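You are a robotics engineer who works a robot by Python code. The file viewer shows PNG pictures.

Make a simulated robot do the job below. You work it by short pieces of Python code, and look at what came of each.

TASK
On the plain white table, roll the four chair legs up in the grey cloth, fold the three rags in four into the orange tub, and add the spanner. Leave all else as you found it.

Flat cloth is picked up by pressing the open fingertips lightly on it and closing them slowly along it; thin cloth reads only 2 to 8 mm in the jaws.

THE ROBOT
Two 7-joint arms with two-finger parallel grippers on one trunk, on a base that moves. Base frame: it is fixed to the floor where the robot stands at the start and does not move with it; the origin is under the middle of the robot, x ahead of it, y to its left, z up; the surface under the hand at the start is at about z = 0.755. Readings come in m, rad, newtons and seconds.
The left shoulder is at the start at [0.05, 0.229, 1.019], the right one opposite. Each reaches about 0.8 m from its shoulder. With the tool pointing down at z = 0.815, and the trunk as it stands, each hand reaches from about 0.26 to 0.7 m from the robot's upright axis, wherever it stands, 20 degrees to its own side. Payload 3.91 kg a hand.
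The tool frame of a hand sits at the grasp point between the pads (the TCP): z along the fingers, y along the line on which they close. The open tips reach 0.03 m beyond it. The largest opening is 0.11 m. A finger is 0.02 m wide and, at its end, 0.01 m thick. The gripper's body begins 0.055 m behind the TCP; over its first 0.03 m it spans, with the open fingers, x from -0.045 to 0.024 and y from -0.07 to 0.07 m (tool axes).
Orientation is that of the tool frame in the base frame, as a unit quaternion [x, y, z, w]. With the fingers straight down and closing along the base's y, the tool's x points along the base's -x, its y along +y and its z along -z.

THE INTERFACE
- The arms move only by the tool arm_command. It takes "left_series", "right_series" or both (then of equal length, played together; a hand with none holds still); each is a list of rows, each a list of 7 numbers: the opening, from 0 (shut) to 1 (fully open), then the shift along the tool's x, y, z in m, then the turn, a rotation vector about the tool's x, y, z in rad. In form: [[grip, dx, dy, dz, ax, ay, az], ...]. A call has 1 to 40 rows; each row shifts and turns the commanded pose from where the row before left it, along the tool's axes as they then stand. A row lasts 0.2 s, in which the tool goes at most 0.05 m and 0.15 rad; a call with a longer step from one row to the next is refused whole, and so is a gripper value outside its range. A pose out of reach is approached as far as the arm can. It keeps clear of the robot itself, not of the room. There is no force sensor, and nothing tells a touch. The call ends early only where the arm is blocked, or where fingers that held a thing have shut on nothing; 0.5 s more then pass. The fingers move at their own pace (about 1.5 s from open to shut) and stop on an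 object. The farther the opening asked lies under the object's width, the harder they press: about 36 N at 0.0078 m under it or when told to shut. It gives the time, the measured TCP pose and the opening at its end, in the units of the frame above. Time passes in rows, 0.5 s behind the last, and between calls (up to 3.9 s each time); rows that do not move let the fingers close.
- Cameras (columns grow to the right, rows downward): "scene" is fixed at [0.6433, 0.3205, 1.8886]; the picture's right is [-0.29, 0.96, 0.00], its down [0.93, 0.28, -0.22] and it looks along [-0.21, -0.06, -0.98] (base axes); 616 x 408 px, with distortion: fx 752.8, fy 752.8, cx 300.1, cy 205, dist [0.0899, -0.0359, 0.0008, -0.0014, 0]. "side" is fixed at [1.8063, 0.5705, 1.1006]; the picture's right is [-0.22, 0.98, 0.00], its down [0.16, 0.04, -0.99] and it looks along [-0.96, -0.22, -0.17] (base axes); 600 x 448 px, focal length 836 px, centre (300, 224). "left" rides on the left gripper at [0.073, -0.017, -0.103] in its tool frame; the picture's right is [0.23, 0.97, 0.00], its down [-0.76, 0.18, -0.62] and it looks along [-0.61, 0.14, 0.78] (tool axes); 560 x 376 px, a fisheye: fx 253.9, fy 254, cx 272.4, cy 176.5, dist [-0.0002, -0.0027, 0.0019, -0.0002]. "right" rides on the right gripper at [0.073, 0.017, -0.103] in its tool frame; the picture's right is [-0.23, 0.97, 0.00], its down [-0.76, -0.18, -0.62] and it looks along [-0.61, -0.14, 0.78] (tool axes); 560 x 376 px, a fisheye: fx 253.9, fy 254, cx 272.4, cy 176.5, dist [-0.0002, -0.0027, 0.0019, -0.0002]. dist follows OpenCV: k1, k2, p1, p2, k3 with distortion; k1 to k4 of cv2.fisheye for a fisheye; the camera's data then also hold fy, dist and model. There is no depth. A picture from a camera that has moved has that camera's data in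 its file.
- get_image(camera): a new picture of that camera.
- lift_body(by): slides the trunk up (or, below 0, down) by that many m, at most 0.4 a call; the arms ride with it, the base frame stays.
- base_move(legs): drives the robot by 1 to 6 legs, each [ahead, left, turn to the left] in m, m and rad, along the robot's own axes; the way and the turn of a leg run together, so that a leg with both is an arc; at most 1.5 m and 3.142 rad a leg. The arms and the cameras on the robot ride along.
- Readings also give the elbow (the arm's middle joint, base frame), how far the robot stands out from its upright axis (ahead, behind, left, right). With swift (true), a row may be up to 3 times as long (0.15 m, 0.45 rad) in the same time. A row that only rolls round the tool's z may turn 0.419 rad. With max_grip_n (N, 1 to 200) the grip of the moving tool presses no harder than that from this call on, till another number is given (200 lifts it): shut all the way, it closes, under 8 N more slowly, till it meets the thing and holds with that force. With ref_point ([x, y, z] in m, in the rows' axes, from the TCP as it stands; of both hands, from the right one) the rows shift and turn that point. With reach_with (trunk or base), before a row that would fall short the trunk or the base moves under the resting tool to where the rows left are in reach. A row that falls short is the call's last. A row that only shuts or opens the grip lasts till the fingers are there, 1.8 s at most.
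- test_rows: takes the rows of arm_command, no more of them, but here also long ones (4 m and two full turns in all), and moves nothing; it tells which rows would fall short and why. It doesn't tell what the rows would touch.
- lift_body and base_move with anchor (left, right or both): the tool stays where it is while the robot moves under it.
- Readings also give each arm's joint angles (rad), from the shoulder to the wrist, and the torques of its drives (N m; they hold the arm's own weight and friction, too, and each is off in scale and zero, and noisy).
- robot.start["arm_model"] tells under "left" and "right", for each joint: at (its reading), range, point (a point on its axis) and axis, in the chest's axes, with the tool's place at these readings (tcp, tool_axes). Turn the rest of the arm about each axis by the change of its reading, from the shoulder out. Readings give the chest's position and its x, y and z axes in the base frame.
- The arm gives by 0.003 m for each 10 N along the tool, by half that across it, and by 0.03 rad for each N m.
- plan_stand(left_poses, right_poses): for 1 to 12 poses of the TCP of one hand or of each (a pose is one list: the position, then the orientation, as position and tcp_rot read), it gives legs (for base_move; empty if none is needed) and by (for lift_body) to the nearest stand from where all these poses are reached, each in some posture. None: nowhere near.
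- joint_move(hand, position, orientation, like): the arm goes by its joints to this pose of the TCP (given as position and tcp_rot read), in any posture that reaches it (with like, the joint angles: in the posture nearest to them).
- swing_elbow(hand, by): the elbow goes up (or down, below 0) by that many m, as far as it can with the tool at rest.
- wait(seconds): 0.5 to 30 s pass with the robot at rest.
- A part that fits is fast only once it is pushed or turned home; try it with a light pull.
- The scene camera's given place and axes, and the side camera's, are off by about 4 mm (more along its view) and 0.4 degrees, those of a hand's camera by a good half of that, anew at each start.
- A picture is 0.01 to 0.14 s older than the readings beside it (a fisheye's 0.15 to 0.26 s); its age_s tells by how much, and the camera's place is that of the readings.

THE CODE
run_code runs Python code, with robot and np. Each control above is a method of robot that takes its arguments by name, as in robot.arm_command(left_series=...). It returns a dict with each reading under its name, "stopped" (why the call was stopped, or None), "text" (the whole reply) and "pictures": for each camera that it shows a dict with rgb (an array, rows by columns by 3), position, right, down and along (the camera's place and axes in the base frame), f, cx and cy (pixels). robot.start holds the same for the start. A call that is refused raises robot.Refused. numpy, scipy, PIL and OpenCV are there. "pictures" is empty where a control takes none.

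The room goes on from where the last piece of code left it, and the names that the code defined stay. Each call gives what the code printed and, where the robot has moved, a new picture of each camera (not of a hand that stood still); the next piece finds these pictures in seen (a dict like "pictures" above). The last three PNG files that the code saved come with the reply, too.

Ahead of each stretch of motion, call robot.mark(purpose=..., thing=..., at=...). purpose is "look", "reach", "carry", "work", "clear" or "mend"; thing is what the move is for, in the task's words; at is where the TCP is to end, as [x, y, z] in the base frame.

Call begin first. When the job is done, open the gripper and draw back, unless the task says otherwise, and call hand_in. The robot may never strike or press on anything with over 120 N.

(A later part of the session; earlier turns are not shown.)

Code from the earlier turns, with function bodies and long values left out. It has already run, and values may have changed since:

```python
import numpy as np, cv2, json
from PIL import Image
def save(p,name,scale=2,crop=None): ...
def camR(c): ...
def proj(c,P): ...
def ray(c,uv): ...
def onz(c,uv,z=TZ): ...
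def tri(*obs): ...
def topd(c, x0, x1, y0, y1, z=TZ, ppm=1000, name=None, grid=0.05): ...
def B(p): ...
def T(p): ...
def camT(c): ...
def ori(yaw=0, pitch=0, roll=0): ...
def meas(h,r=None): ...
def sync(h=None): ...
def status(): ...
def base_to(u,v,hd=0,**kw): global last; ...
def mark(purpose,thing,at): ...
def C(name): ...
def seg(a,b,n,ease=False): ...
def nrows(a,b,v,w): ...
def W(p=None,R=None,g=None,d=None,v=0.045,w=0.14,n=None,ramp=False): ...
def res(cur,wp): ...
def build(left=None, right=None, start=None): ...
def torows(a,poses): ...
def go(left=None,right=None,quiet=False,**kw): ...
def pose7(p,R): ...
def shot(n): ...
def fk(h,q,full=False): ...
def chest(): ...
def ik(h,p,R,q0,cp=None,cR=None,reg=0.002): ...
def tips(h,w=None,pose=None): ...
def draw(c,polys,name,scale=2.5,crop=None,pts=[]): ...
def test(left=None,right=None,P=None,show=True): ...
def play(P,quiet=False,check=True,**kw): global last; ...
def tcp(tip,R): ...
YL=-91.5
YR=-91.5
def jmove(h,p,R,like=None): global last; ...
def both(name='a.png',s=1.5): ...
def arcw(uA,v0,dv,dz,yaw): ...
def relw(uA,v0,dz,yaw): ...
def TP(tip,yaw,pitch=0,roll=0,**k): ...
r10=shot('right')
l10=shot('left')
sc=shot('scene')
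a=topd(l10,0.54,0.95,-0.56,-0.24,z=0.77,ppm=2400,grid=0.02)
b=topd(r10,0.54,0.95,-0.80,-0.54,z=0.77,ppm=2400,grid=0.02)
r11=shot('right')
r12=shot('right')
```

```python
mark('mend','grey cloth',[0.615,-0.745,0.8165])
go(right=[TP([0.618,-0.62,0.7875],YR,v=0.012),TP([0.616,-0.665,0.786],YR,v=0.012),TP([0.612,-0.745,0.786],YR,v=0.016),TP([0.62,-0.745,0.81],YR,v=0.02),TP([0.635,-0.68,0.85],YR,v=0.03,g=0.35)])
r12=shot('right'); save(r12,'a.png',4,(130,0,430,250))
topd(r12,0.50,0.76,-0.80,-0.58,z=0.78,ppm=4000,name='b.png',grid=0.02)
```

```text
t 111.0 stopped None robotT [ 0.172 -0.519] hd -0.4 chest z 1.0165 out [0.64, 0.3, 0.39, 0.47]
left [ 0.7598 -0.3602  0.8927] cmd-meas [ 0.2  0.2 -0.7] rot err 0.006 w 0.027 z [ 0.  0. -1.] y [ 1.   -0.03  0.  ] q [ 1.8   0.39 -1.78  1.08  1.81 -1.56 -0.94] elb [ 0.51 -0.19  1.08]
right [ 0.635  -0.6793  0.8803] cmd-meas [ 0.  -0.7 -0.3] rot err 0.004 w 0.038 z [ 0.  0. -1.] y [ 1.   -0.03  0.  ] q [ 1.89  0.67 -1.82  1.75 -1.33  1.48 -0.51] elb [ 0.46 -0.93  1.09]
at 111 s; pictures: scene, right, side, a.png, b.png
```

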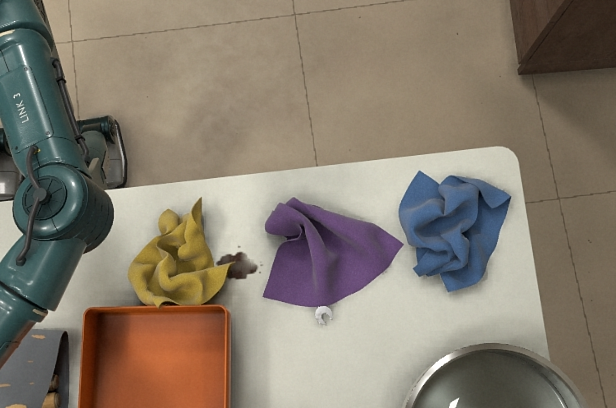

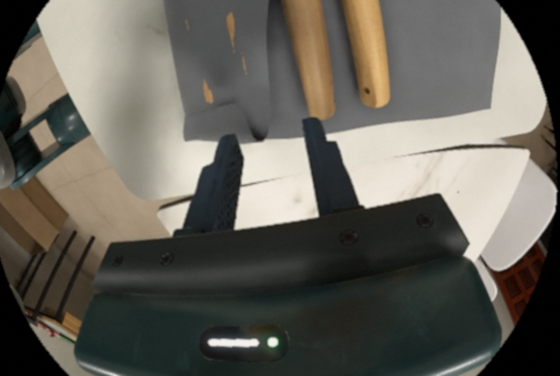

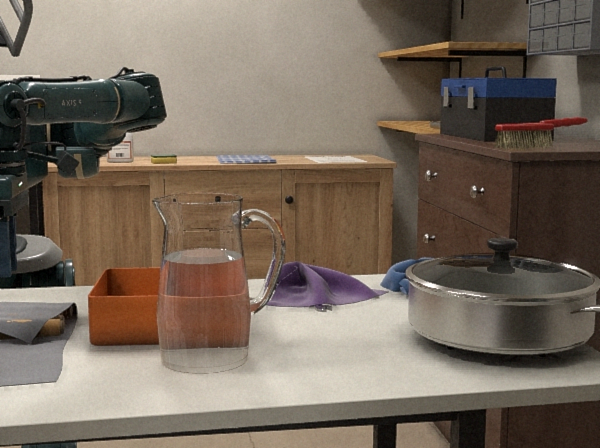

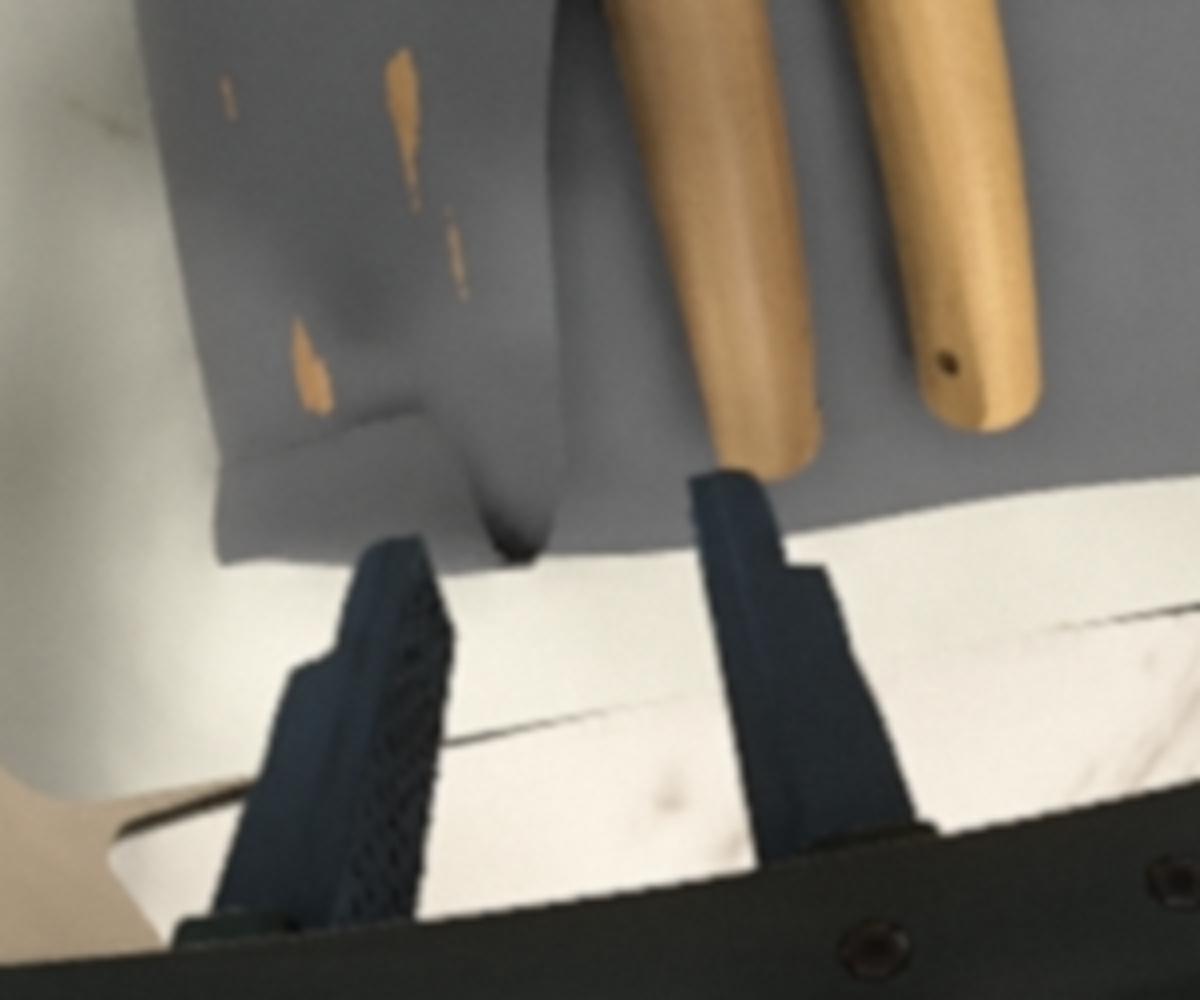

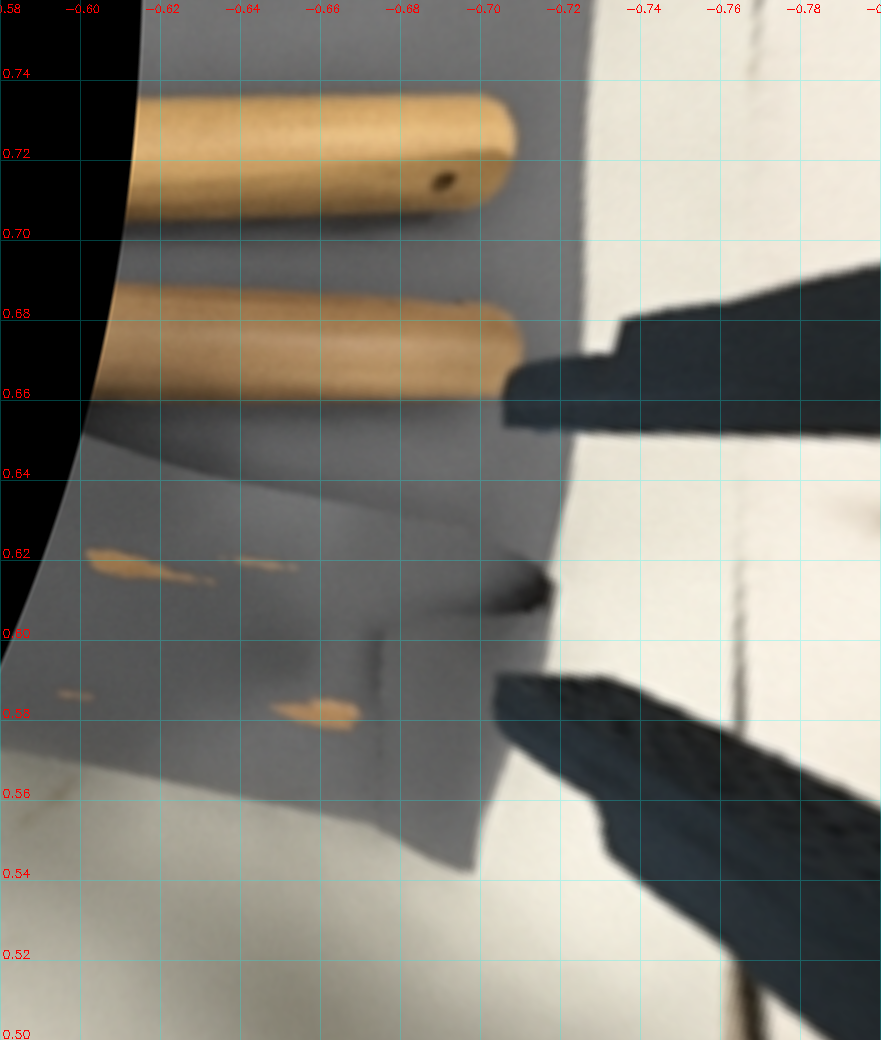

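```python
mark('mend','grey cloth',[0.615,-0.672,0.811])
go(right=[TP([0.618,-0.672,0.81],-6,g=0.33,w=0.145),TP([0.615,-0.672,0.79],-6,v=0.012),TP([0.615,-0.672,0.7815],-6,v=0.005)])
r12=shot('right'); save(r12,'a.png',4,(130,0,430,250))
```

```text
t 114.6 stopped None robotT [ 0.172 -0.519] hd -0.4 chest z 1.0162 out [0.64, 0.3, 0.4, 0.48]
left [ 0.7595 -0.36    0.8927] cmd-meas [ 0.5 -0.  -0.7] rot err 0.007 w 0.027 z [ 0.  0. -1.] y [ 1.   -0.03  0.  ] q [ 1.8   0.39 -1.78  1.08  1.81 -1.56 -0.94] elb [ 0.51 -0.19  1.08]
right [ 0.6159 -0.6713  0.8154] cmd-meas [-0.9 -0.7 -3.9] rot err 0.006 w 0.0351 z [ 0.  0. -1.] y [0.11 0.99 0.  ] q [ 1.74  0.69 -1.81  1.85 -1.49  1.4  -1.9 ] elb [ 0.47 -0.93  1.05]
at 115 s; pictures: scene, right, side, a.png
```

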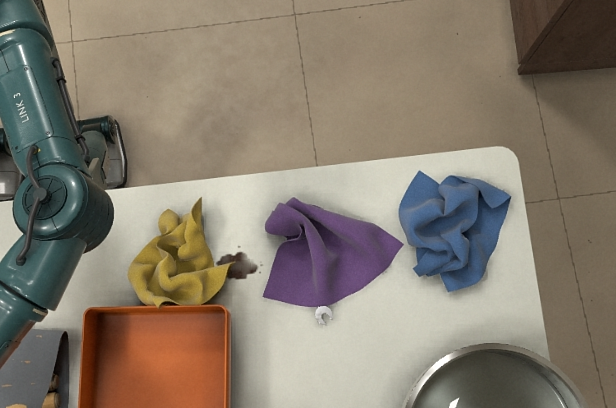

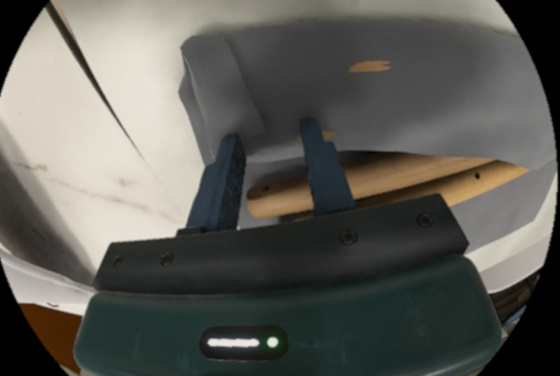

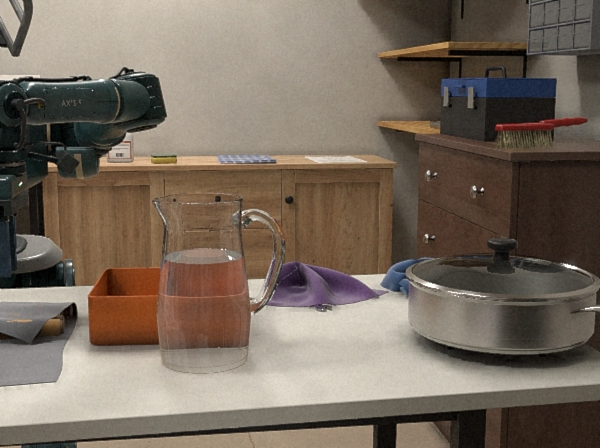

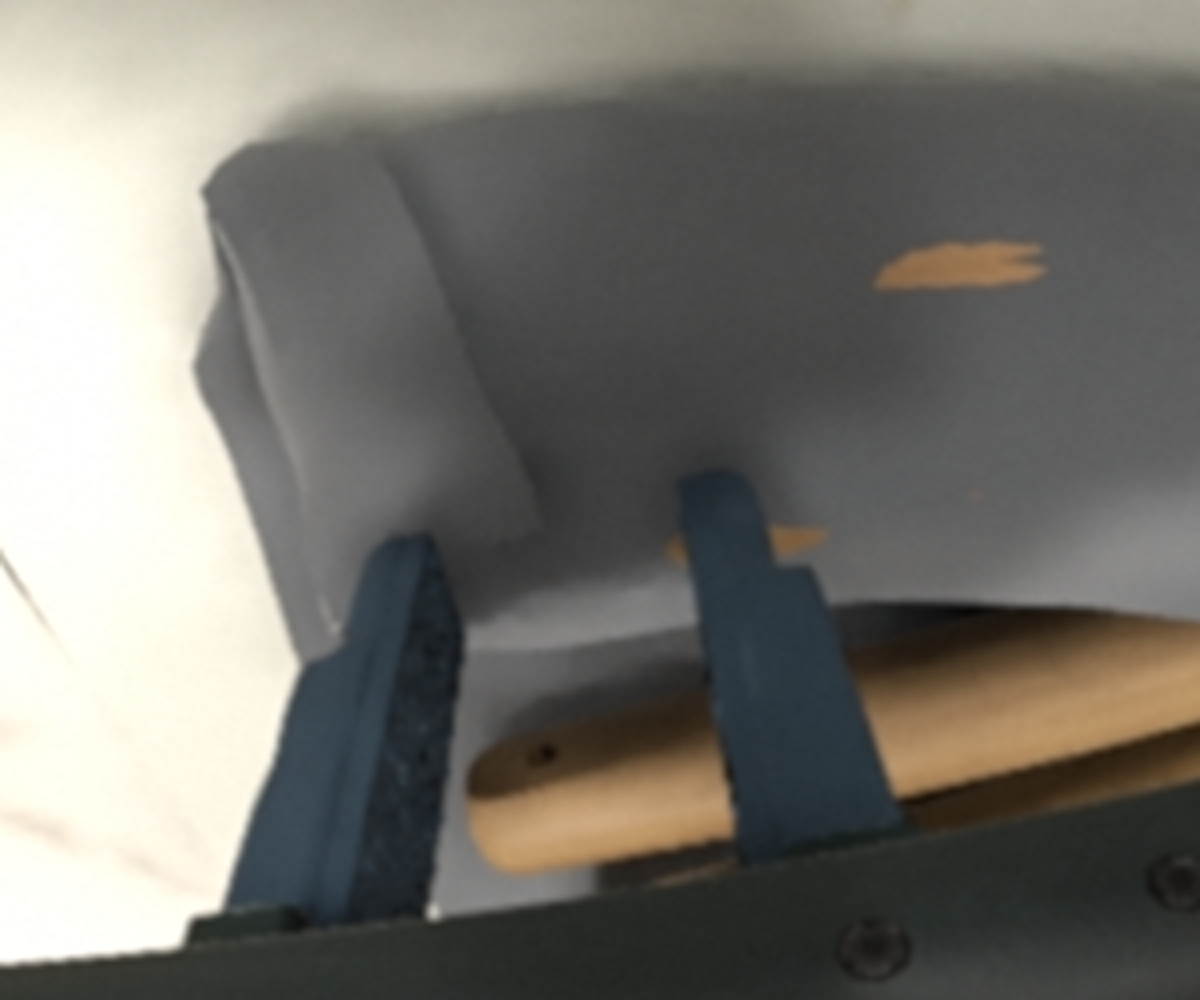

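```python
go(right=[W(d=[0,0,0.0024],n=1),W(d=[0.0015,0.015,0],g=0.0,n=6,ramp=True),W(n=2),W(d=[0.012,0.002,0.018],v=0.008)])
r12=shot('right'); save(r12,'a.png',2.5)
```

```text
t 117.5 stopped None robotT [ 0.172 -0.519] hd -0.4 chest z 1.0162 out [0.64, 0.3, 0.39, 0.46]
left [ 0.7598 -0.36    0.8926] cmd-meas [ 0.2 -0.  -0.6] rot err 0.006 w 0.027 z [ 0.  0. -1.] y [ 1.   -0.03  0.  ] q [ 1.8   0.39 -1.78  1.08  1.81 -1.56 -0.94] elb [ 0.51 -0.19  1.08]
right [ 0.6288 -0.6545  0.8325] cmd-meas [-0.3 -0.5 -0.6] rot err 0.006 w 0.0023 z [ 0. -0. -1.] y [ 0.1   0.99 -0.  ] q [ 1.75  0.62 -1.78  1.78 -1.45  1.44 -1.91] elb [ 0.48 -0.91  1.06]
at 117 s; pictures: scene, right, side, a.png
```

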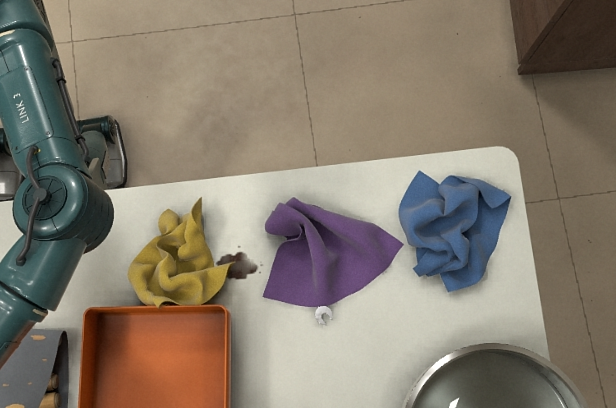

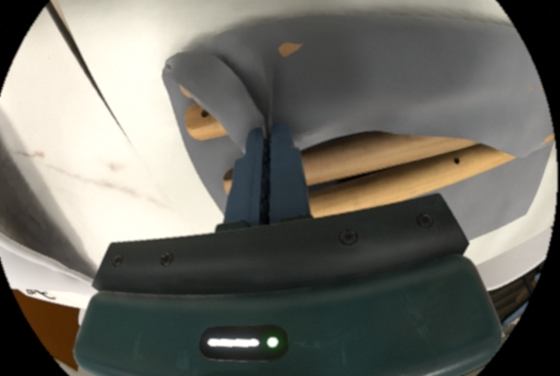

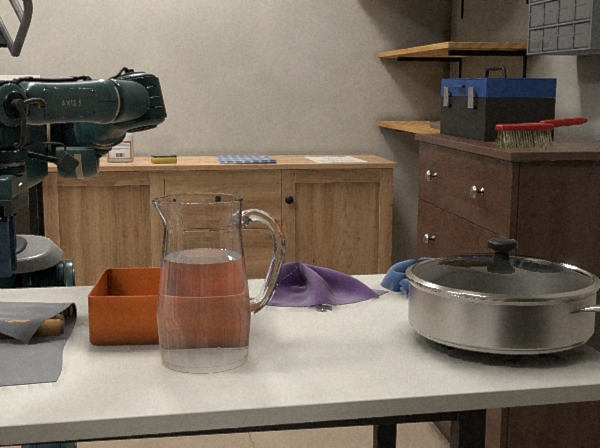

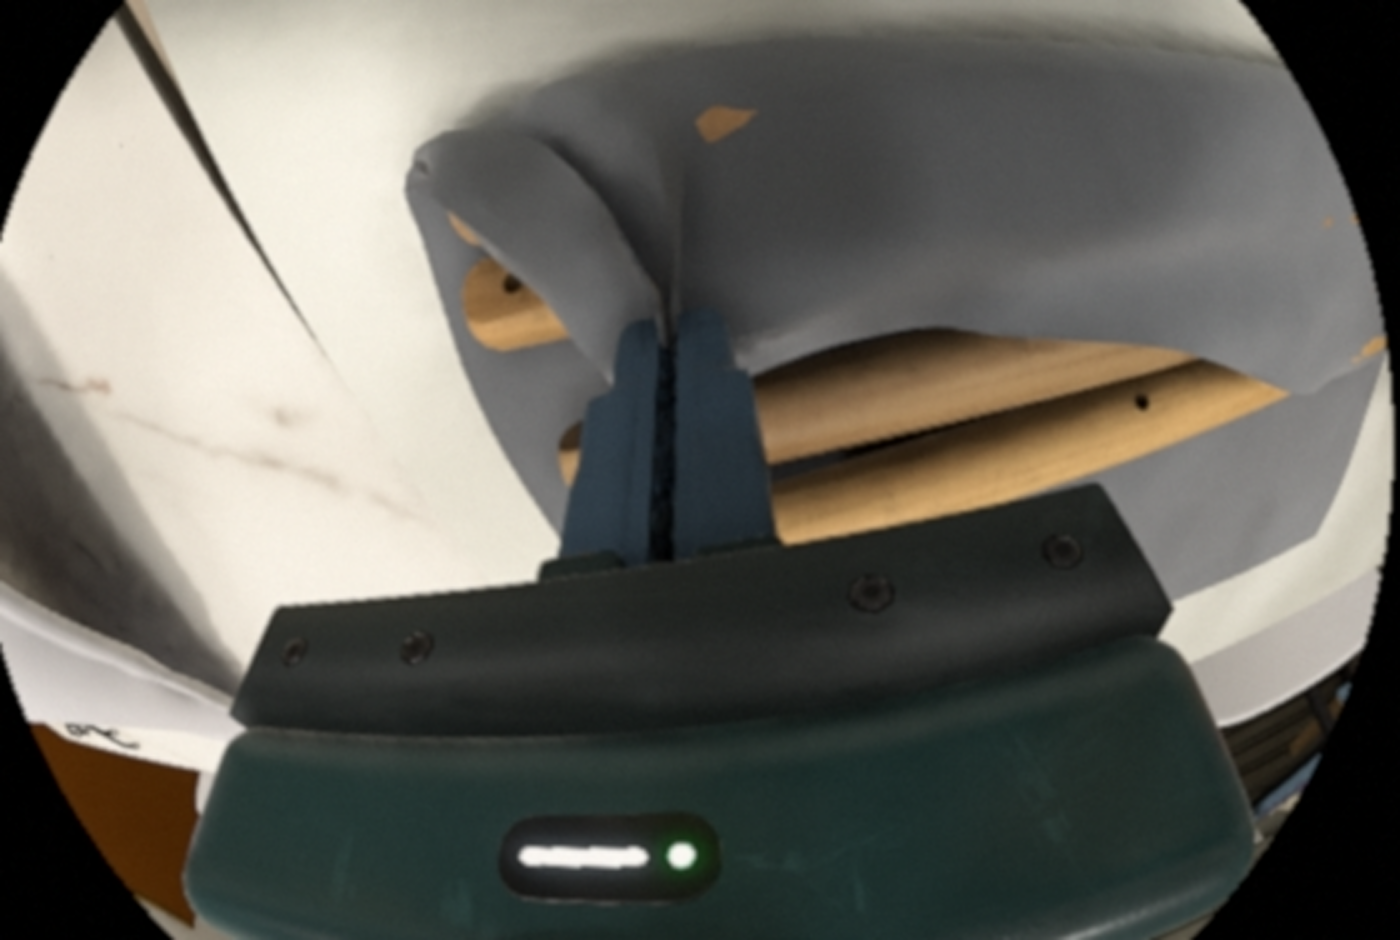

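```python
mark('work','grey cloth',[0.68,-0.645,0.83])
go(right=[TP([0.68,-0.645,0.80],-3,v=0.009)])
r12=shot('right'); save(r12,'a.png',2.5); l12=shot('left')
a=topd(l12,0.54,0.80,-0.56,-0.24,z=0.775,ppm=2400,grid=0.02); b=topd(r12,0.54,0.80,-0.80,-0.44,z=0.775,ppm=2400,grid=0.02)
Image.fromarray(np.hstack([a,b])).save('b.png')
```

```text
t 119.0 stopped None robotT [ 0.172 -0.519] hd -0.4 chest z 1.0162 out [0.64, 0.3, 0.39, 0.43]
left [ 0.7599 -0.3599  0.8925] cmd-meas [ 0.1 -0.1 -0.5] rot err 0.006 w 0.027 z [ 0.  0. -1.] y [ 1.   -0.03  0.  ] q [ 1.8   0.39 -1.78  1.08  1.81 -1.56 -0.94] elb [ 0.51 -0.19  1.08]
right [ 0.6797 -0.6439  0.8303] cmd-meas [ 0.3 -1.1 -0.3] rot err 0.002 w 0.0023 z [ 0.  0. -1.] y [0.05 1.   0.  ] q [ 1.71  0.51 -1.76  1.52 -1.44  1.45 -2.1 ] elb [ 0.5  -0.88  1.05]
at 119 s; pictures: scene, right, side, a.png, b.png
```

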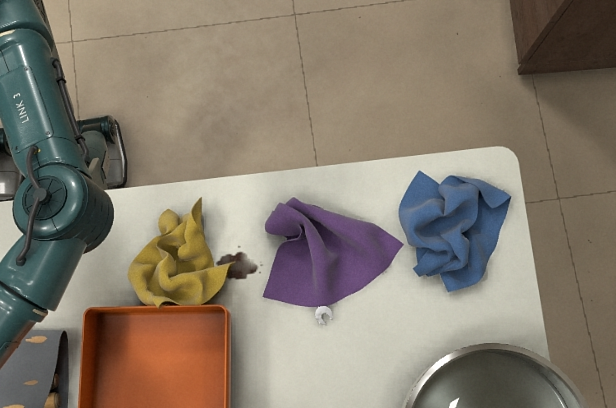

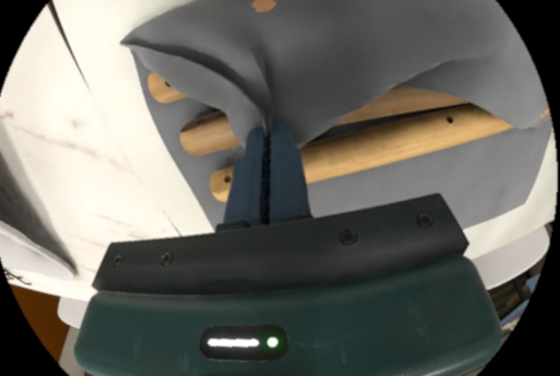

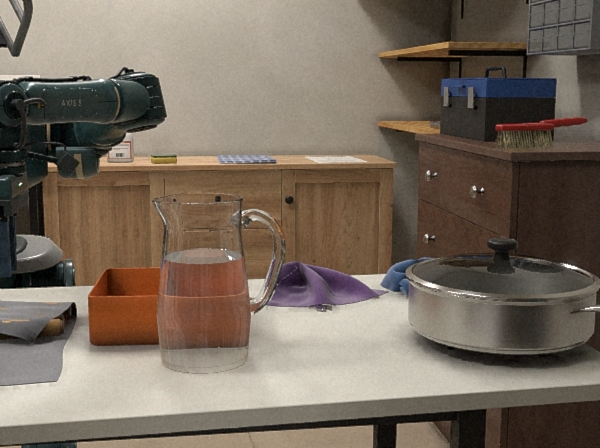

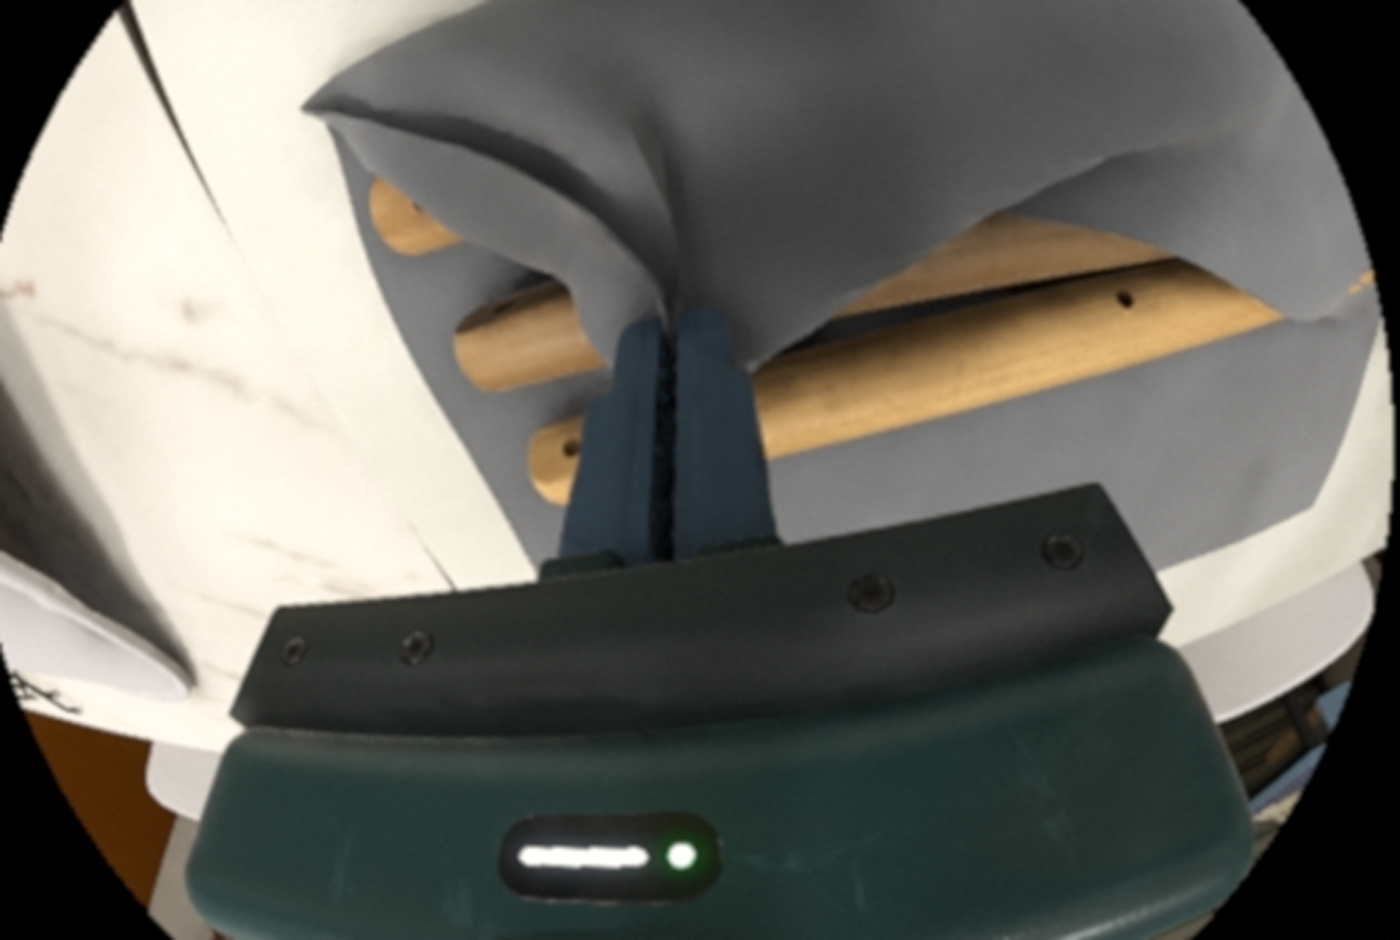

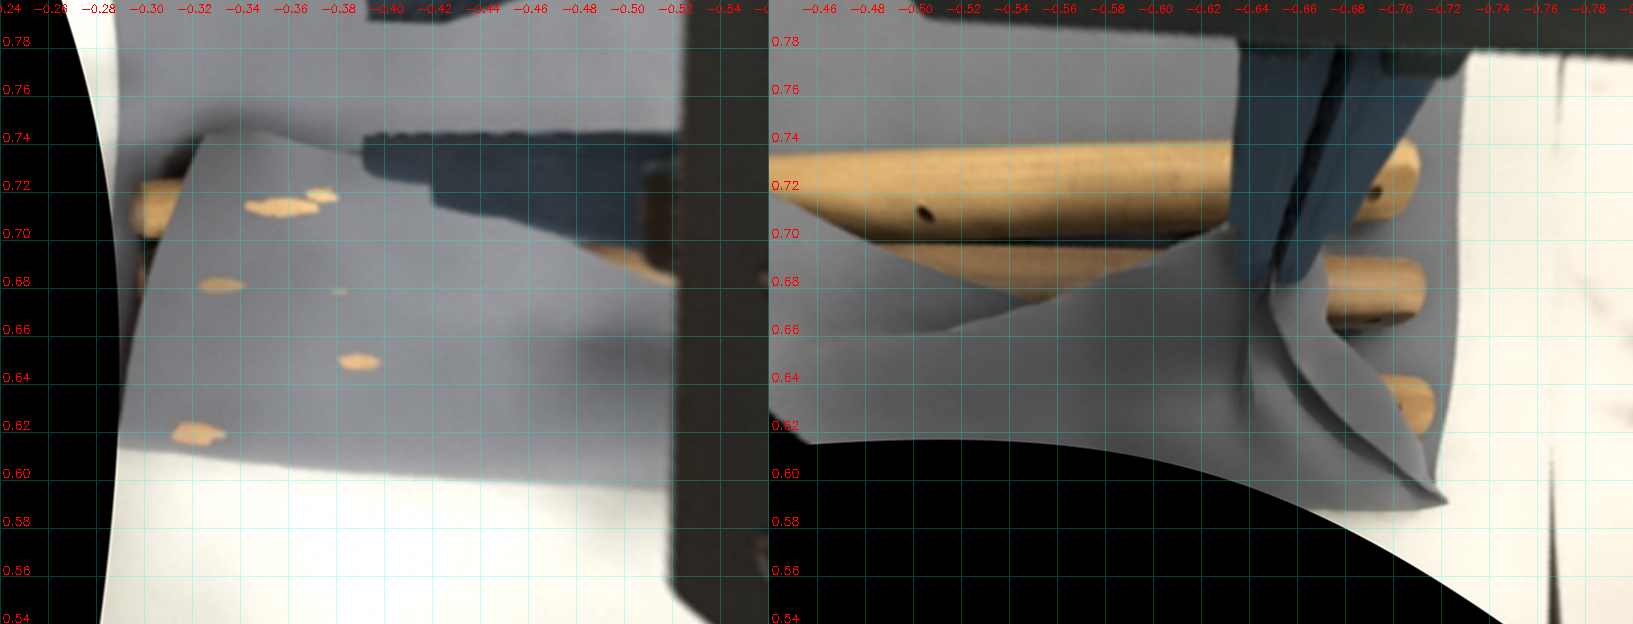

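```python
mark('work','grey cloth',[0.716,-0.348,0.816])
go(left=[TP([0.718,-0.39,0.805],YL,g=0.0,v=0.025),TP([0.715,-0.392,0.7865],YL,v=0.007)])
```

```text
t 121.0 stopped None robotT [ 0.172 -0.519] hd -0.4 chest z 1.0163 out [0.6, 0.3, 0.41, 0.43]
left [ 0.7151 -0.3919  0.8182] cmd-meas [-0.1 -0.1 -1.7] rot err 0.007 w 0.0 z [ 0.  0. -1.] y [ 1.   -0.03  0.  ] q [ 1.72  0.44 -1.84  1.35  1.75 -1.4  -0.72] elb [ 0.51 -0.18  1.05]
right [ 0.6794 -0.644   0.8306] cmd-meas [ 0.6 -1.  -0.6] rot err 0.003 w 0.0023 z [ 0.  0. -1.] y [0.05 1.   0.  ] q [ 1.71  0.51 -1.76  1.53 -1.44  1.45 -2.1 ] elb [ 0.5  -0.88  1.05]
at 121 s; pictures: scene, left, side
```

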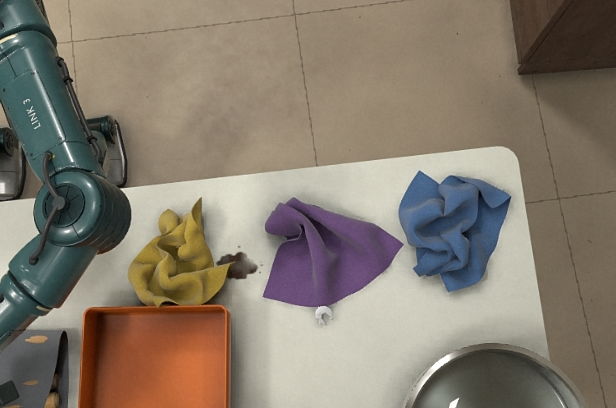

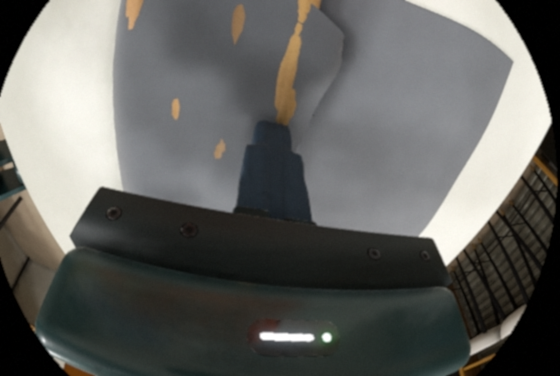

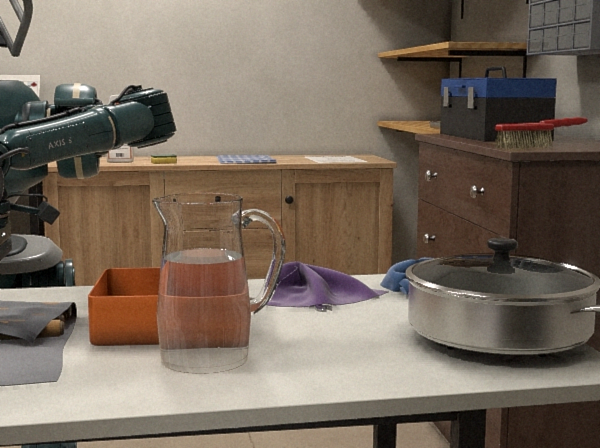

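```python
go(left=[W(d=[0,0.04,0],v=0.008),W(n=1)])
l12,r12=both()
save(shot('side'),'b.png',7,(0,270,130,400)); save(shot('scene'),'c.png',8,(0,300,110,408))
```

```text
t 122.5 stopped None robotT [ 0.172 -0.519] hd -0.4 chest z 1.017 out [0.6, 0.3, 0.44, 0.43]
left [ 0.7148 -0.3521  0.8166] cmd-meas [ 0.2  0.1 -0.1] rot err 0.005 w 0.0 z [-0.  0. -1.] y [ 1.   -0.03 -0.  ] q [ 1.74  0.53 -1.87  1.39  1.75 -1.39 -0.78] elb [ 0.5  -0.15  1.06]
right [ 0.6808 -0.6442  0.8304] cmd-meas [-0.8 -0.8 -0.4] rot err 0.003 w 0.0023 z [ 0.  0. -1.] y [0.05 1.   0.  ] q [ 1.73  0.51 -1.78  1.52 -1.43  1.44 -2.1 ] elb [ 0.5  -0.88  1.06]
at 122 s; pictures: scene, left, side, a.png, b.png, c.png
```

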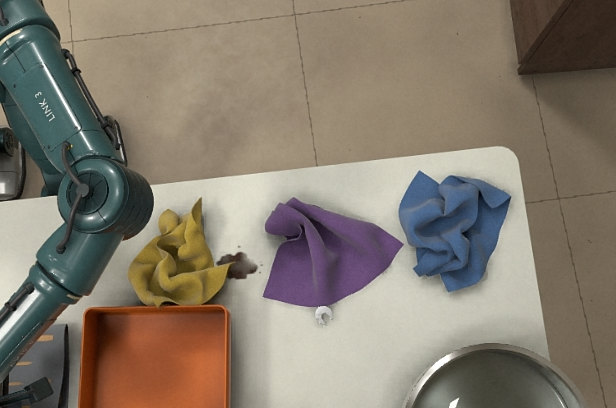

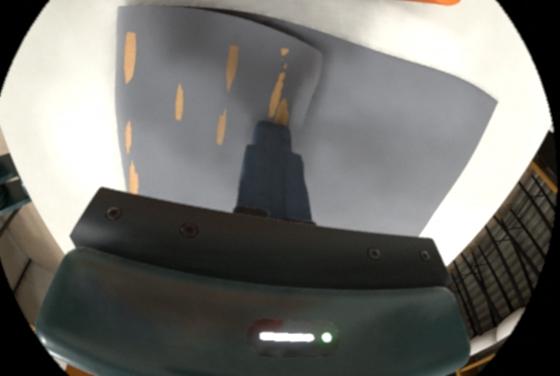

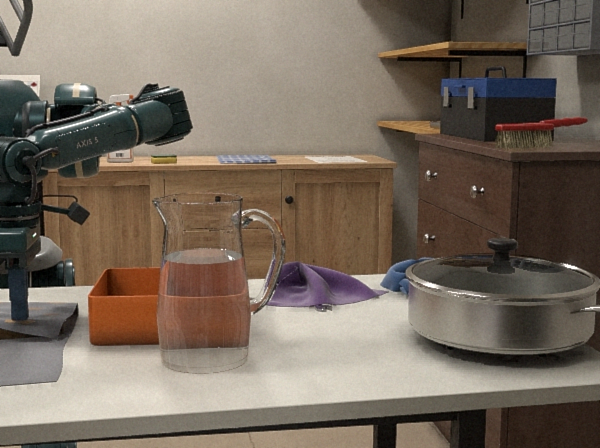

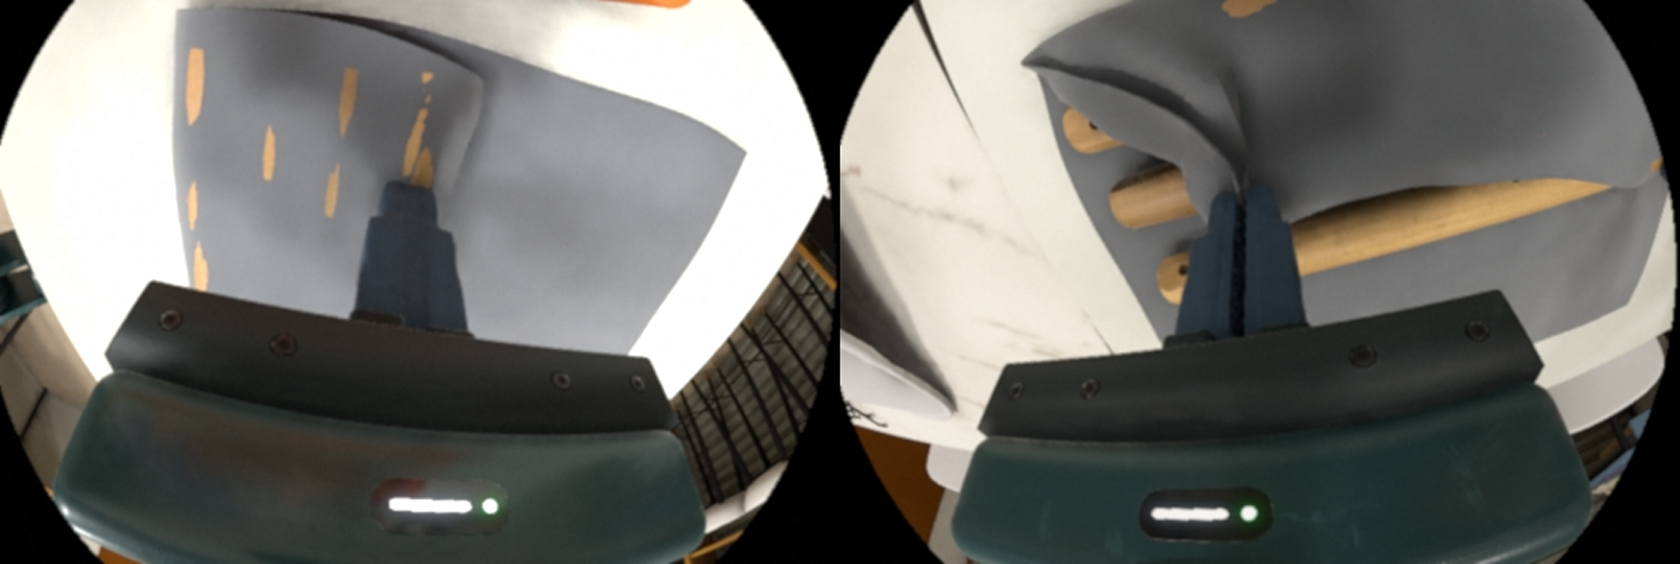

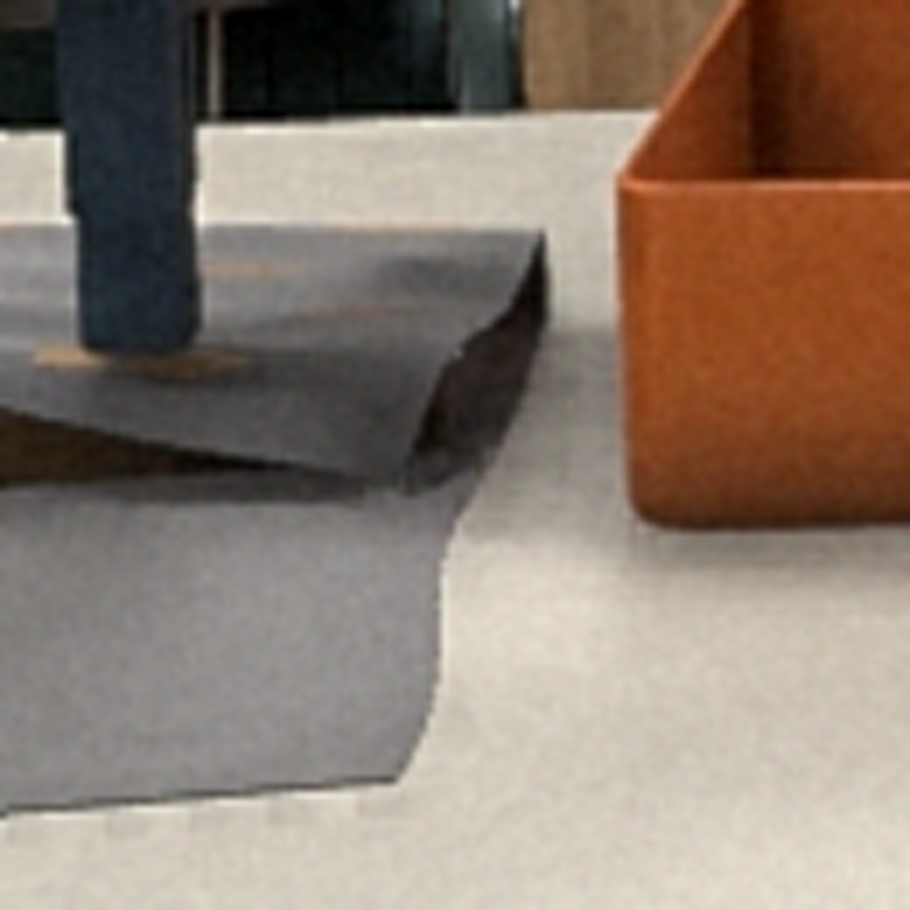

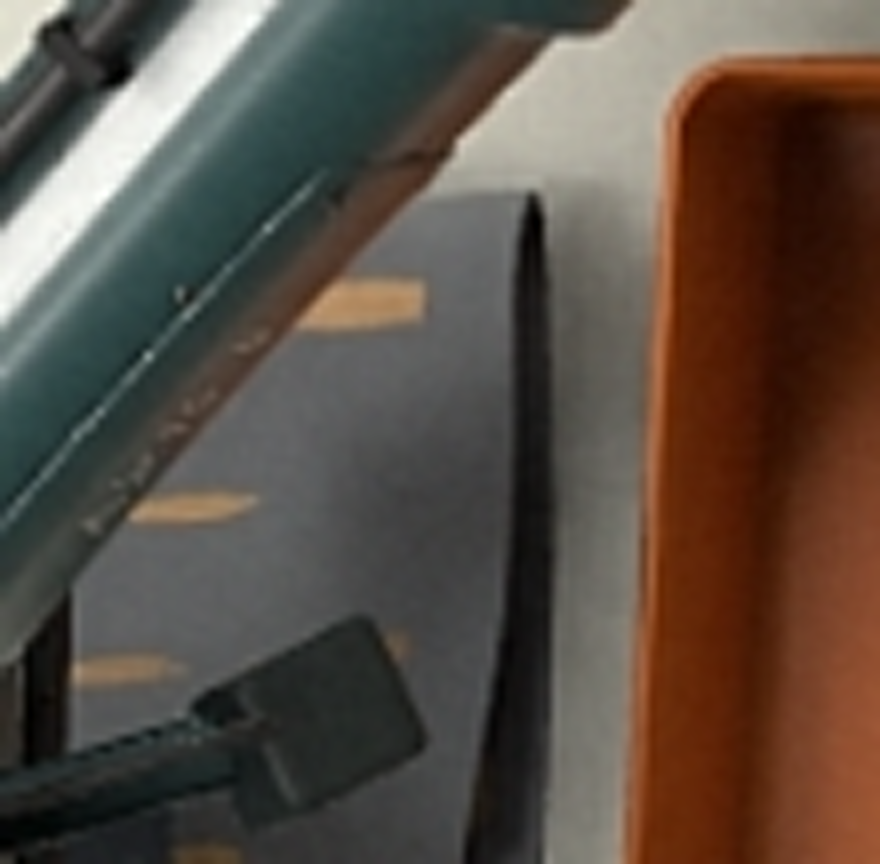

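```python
mark('work','grey cloth',[0.722,-0.668,0.815])
go(left=[W(d=[-0.01,-0.005,0.02],v=0.012),W([0.66,-0.385,0.845],v=0.02)],
   right=[TP([0.708,-0.648,0.797],0,v=0.009),TP([0.721,-0.65,0.7855],0,v=0.006)])
go(right=[W(d=[0,-0.02,0],g=0.38,n=6,ramp=True),W(n=1)])
l12,r12=both()
save(r12,'b.png',4,(130,0,430,250))
```

```text
t 124.3 stopped None robotT [ 0.172 -0.519] hd -0.4 chest z 1.017 out [0.59, 0.3, 0.44, 0.41]
left [ 0.6594 -0.385   0.8461] cmd-meas [ 0.6 -0.  -1.1] rot err 0.005 w 0.0 z [ 0.  0. -1.] y [ 1.   -0.03  0.  ] q [ 1.8   0.57 -1.83  1.64  1.76 -1.43 -0.57] elb [ 0.49 -0.14  1.07]
right [ 0.7208 -0.6494  0.8162] cmd-meas [ 0.2 -0.6 -0.7] rot err 0.006 w 0.0023 z [ 0.01 -0.   -1.  ] y [-0.  1. -0.] q [ 1.68  0.44 -1.78  1.32 -1.44  1.43 -2.28] elb [ 0.51 -0.86  1.04]
t 125.9 stopped None robotT [ 0.172 -0.519] hd -0.4 chest z 1.017 out [0.6, 0.3, 0.44, 0.42]
left [ 0.6597 -0.3848  0.8458] cmd-meas [ 0.3 -0.2 -0.8] rot err 0.005 w 0.0 z [-0.  0. -1.] y [ 1.   -0.03 -0.  ] q [ 1.8   0.57 -1.83  1.64  1.76 -1.43 -0.57] elb [ 0.49 -0.14  1.07]
right [ 0.7215 -0.6697  0.8163] cmd-meas [-0.5 -0.3 -0.8] rot err 0.003 w 0.0414 z [-0.  0. -1.] y [0. 1. 0.] q [ 1.68  0.48 -1.78  1.33 -1.44  1.44 -2.32] elb [ 0.51 -0.87  1.04]
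at 126 s; pictures: scene, right, left, side, a.png, b.png
```

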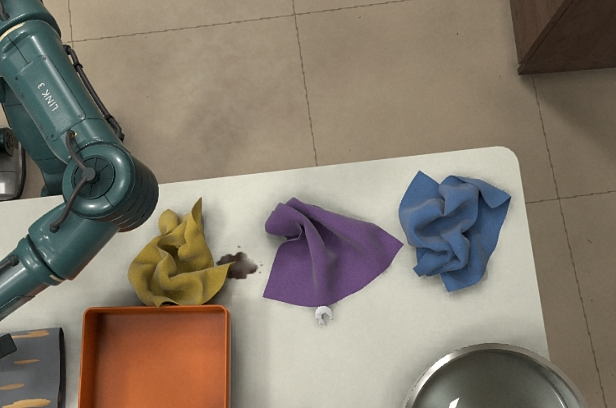

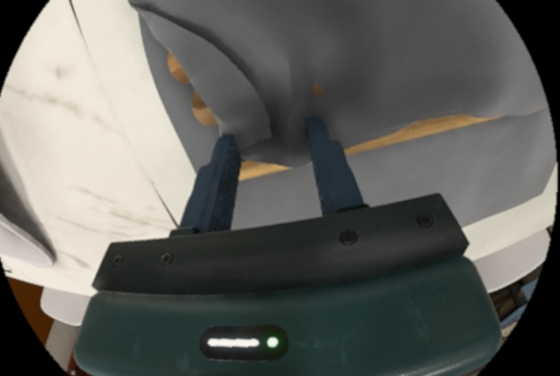

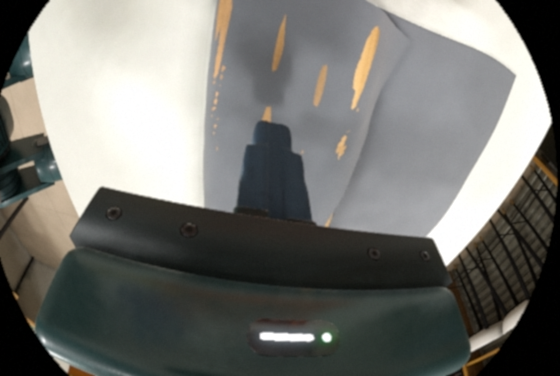

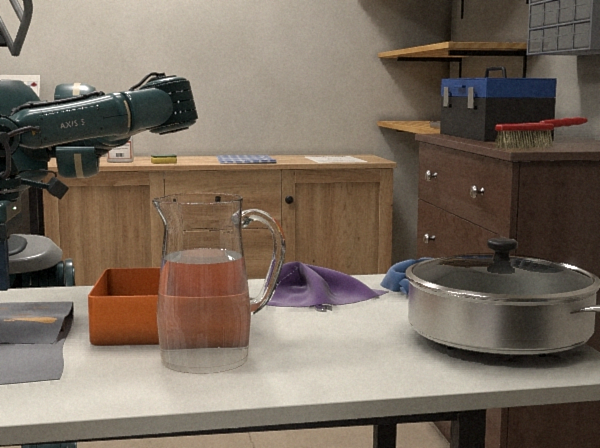

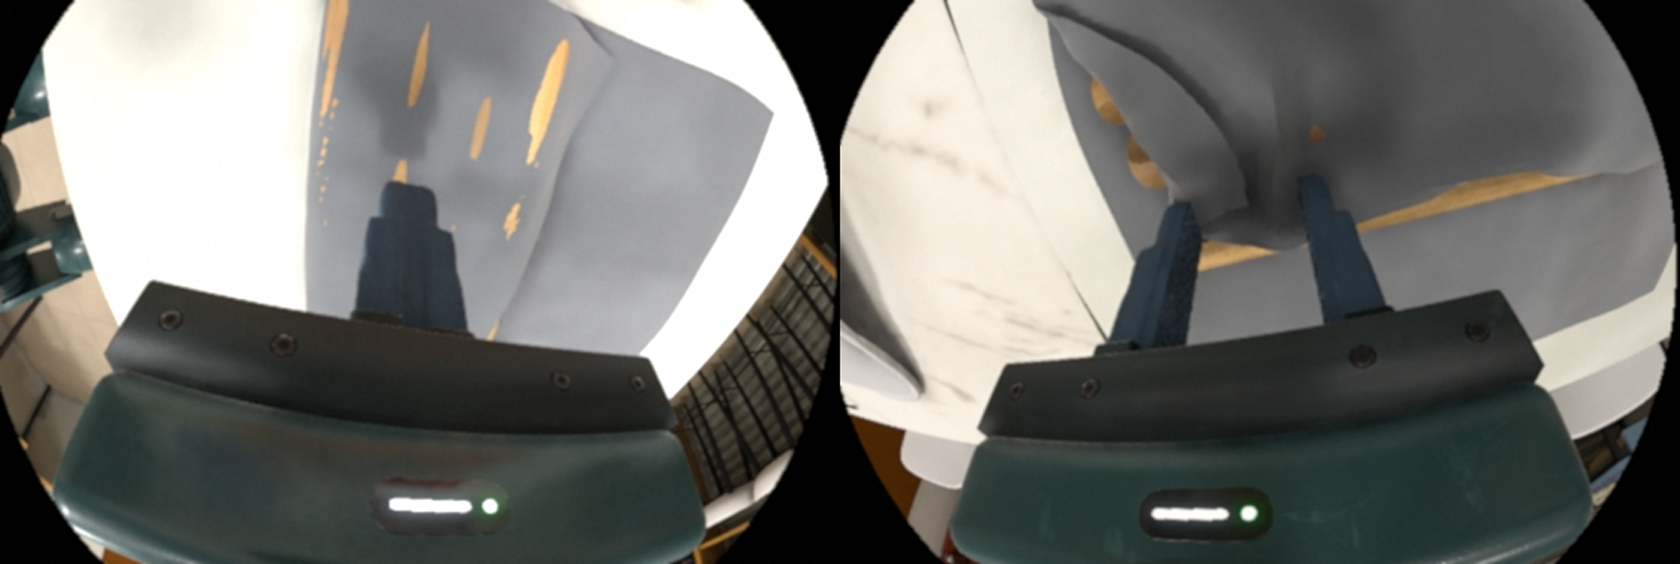

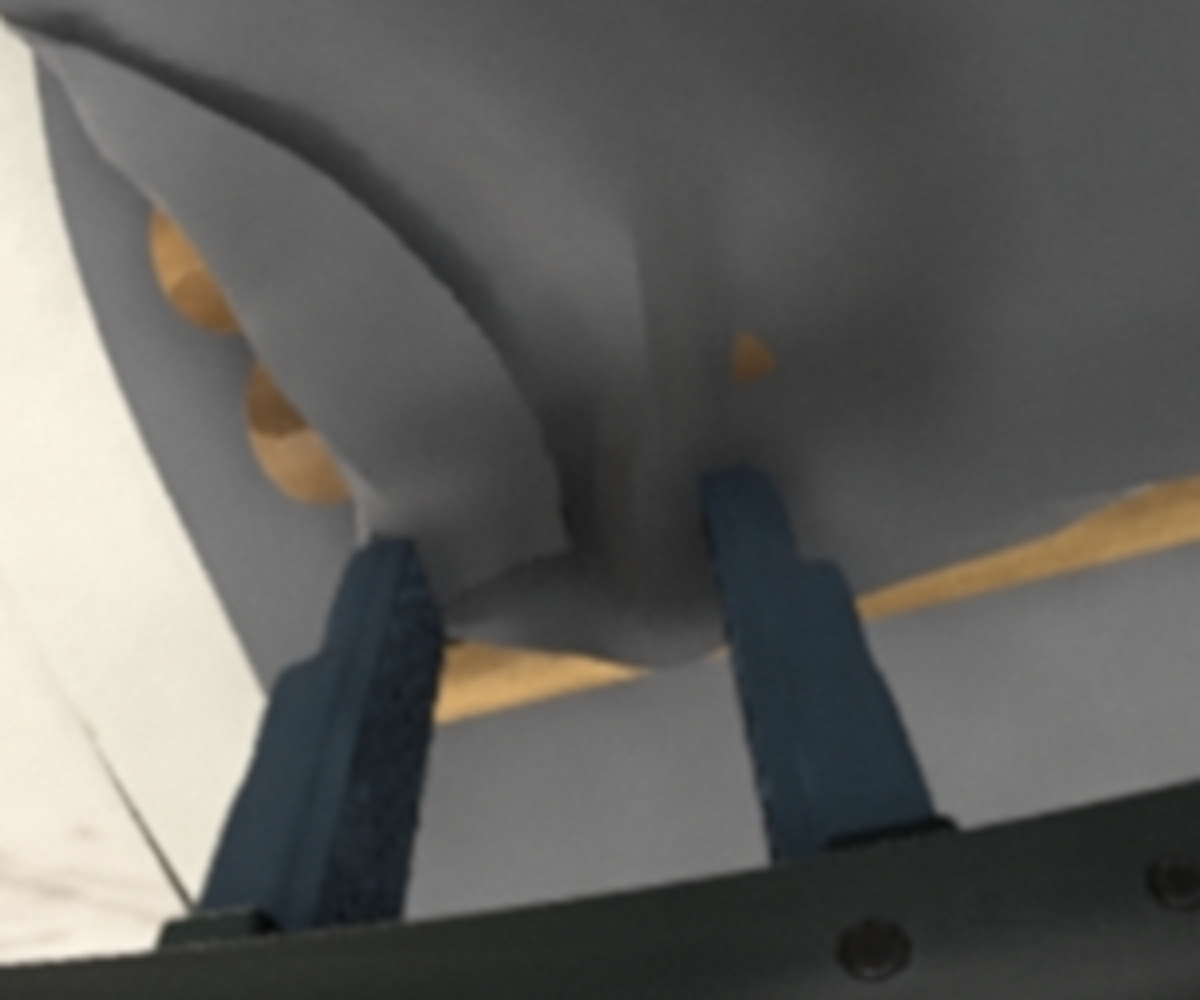

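```python
a=topd(l12,0.56,0.82,-0.52,-0.24,z=0.775,ppm=2800,grid=0.02); b=topd(r12,0.56,0.82,-0.78,-0.46,z=0.78,ppm=2800,grid=0.02)
Image.fromarray(np.hstack([a,b])).save('a.png')
save(shot('side'),'b.png',7,(0,270,130,400)); save(l12,'c.png',4,(180,0,460,240))
```

```text
at 126 s; pictures: a.png, b.png, c.png
```

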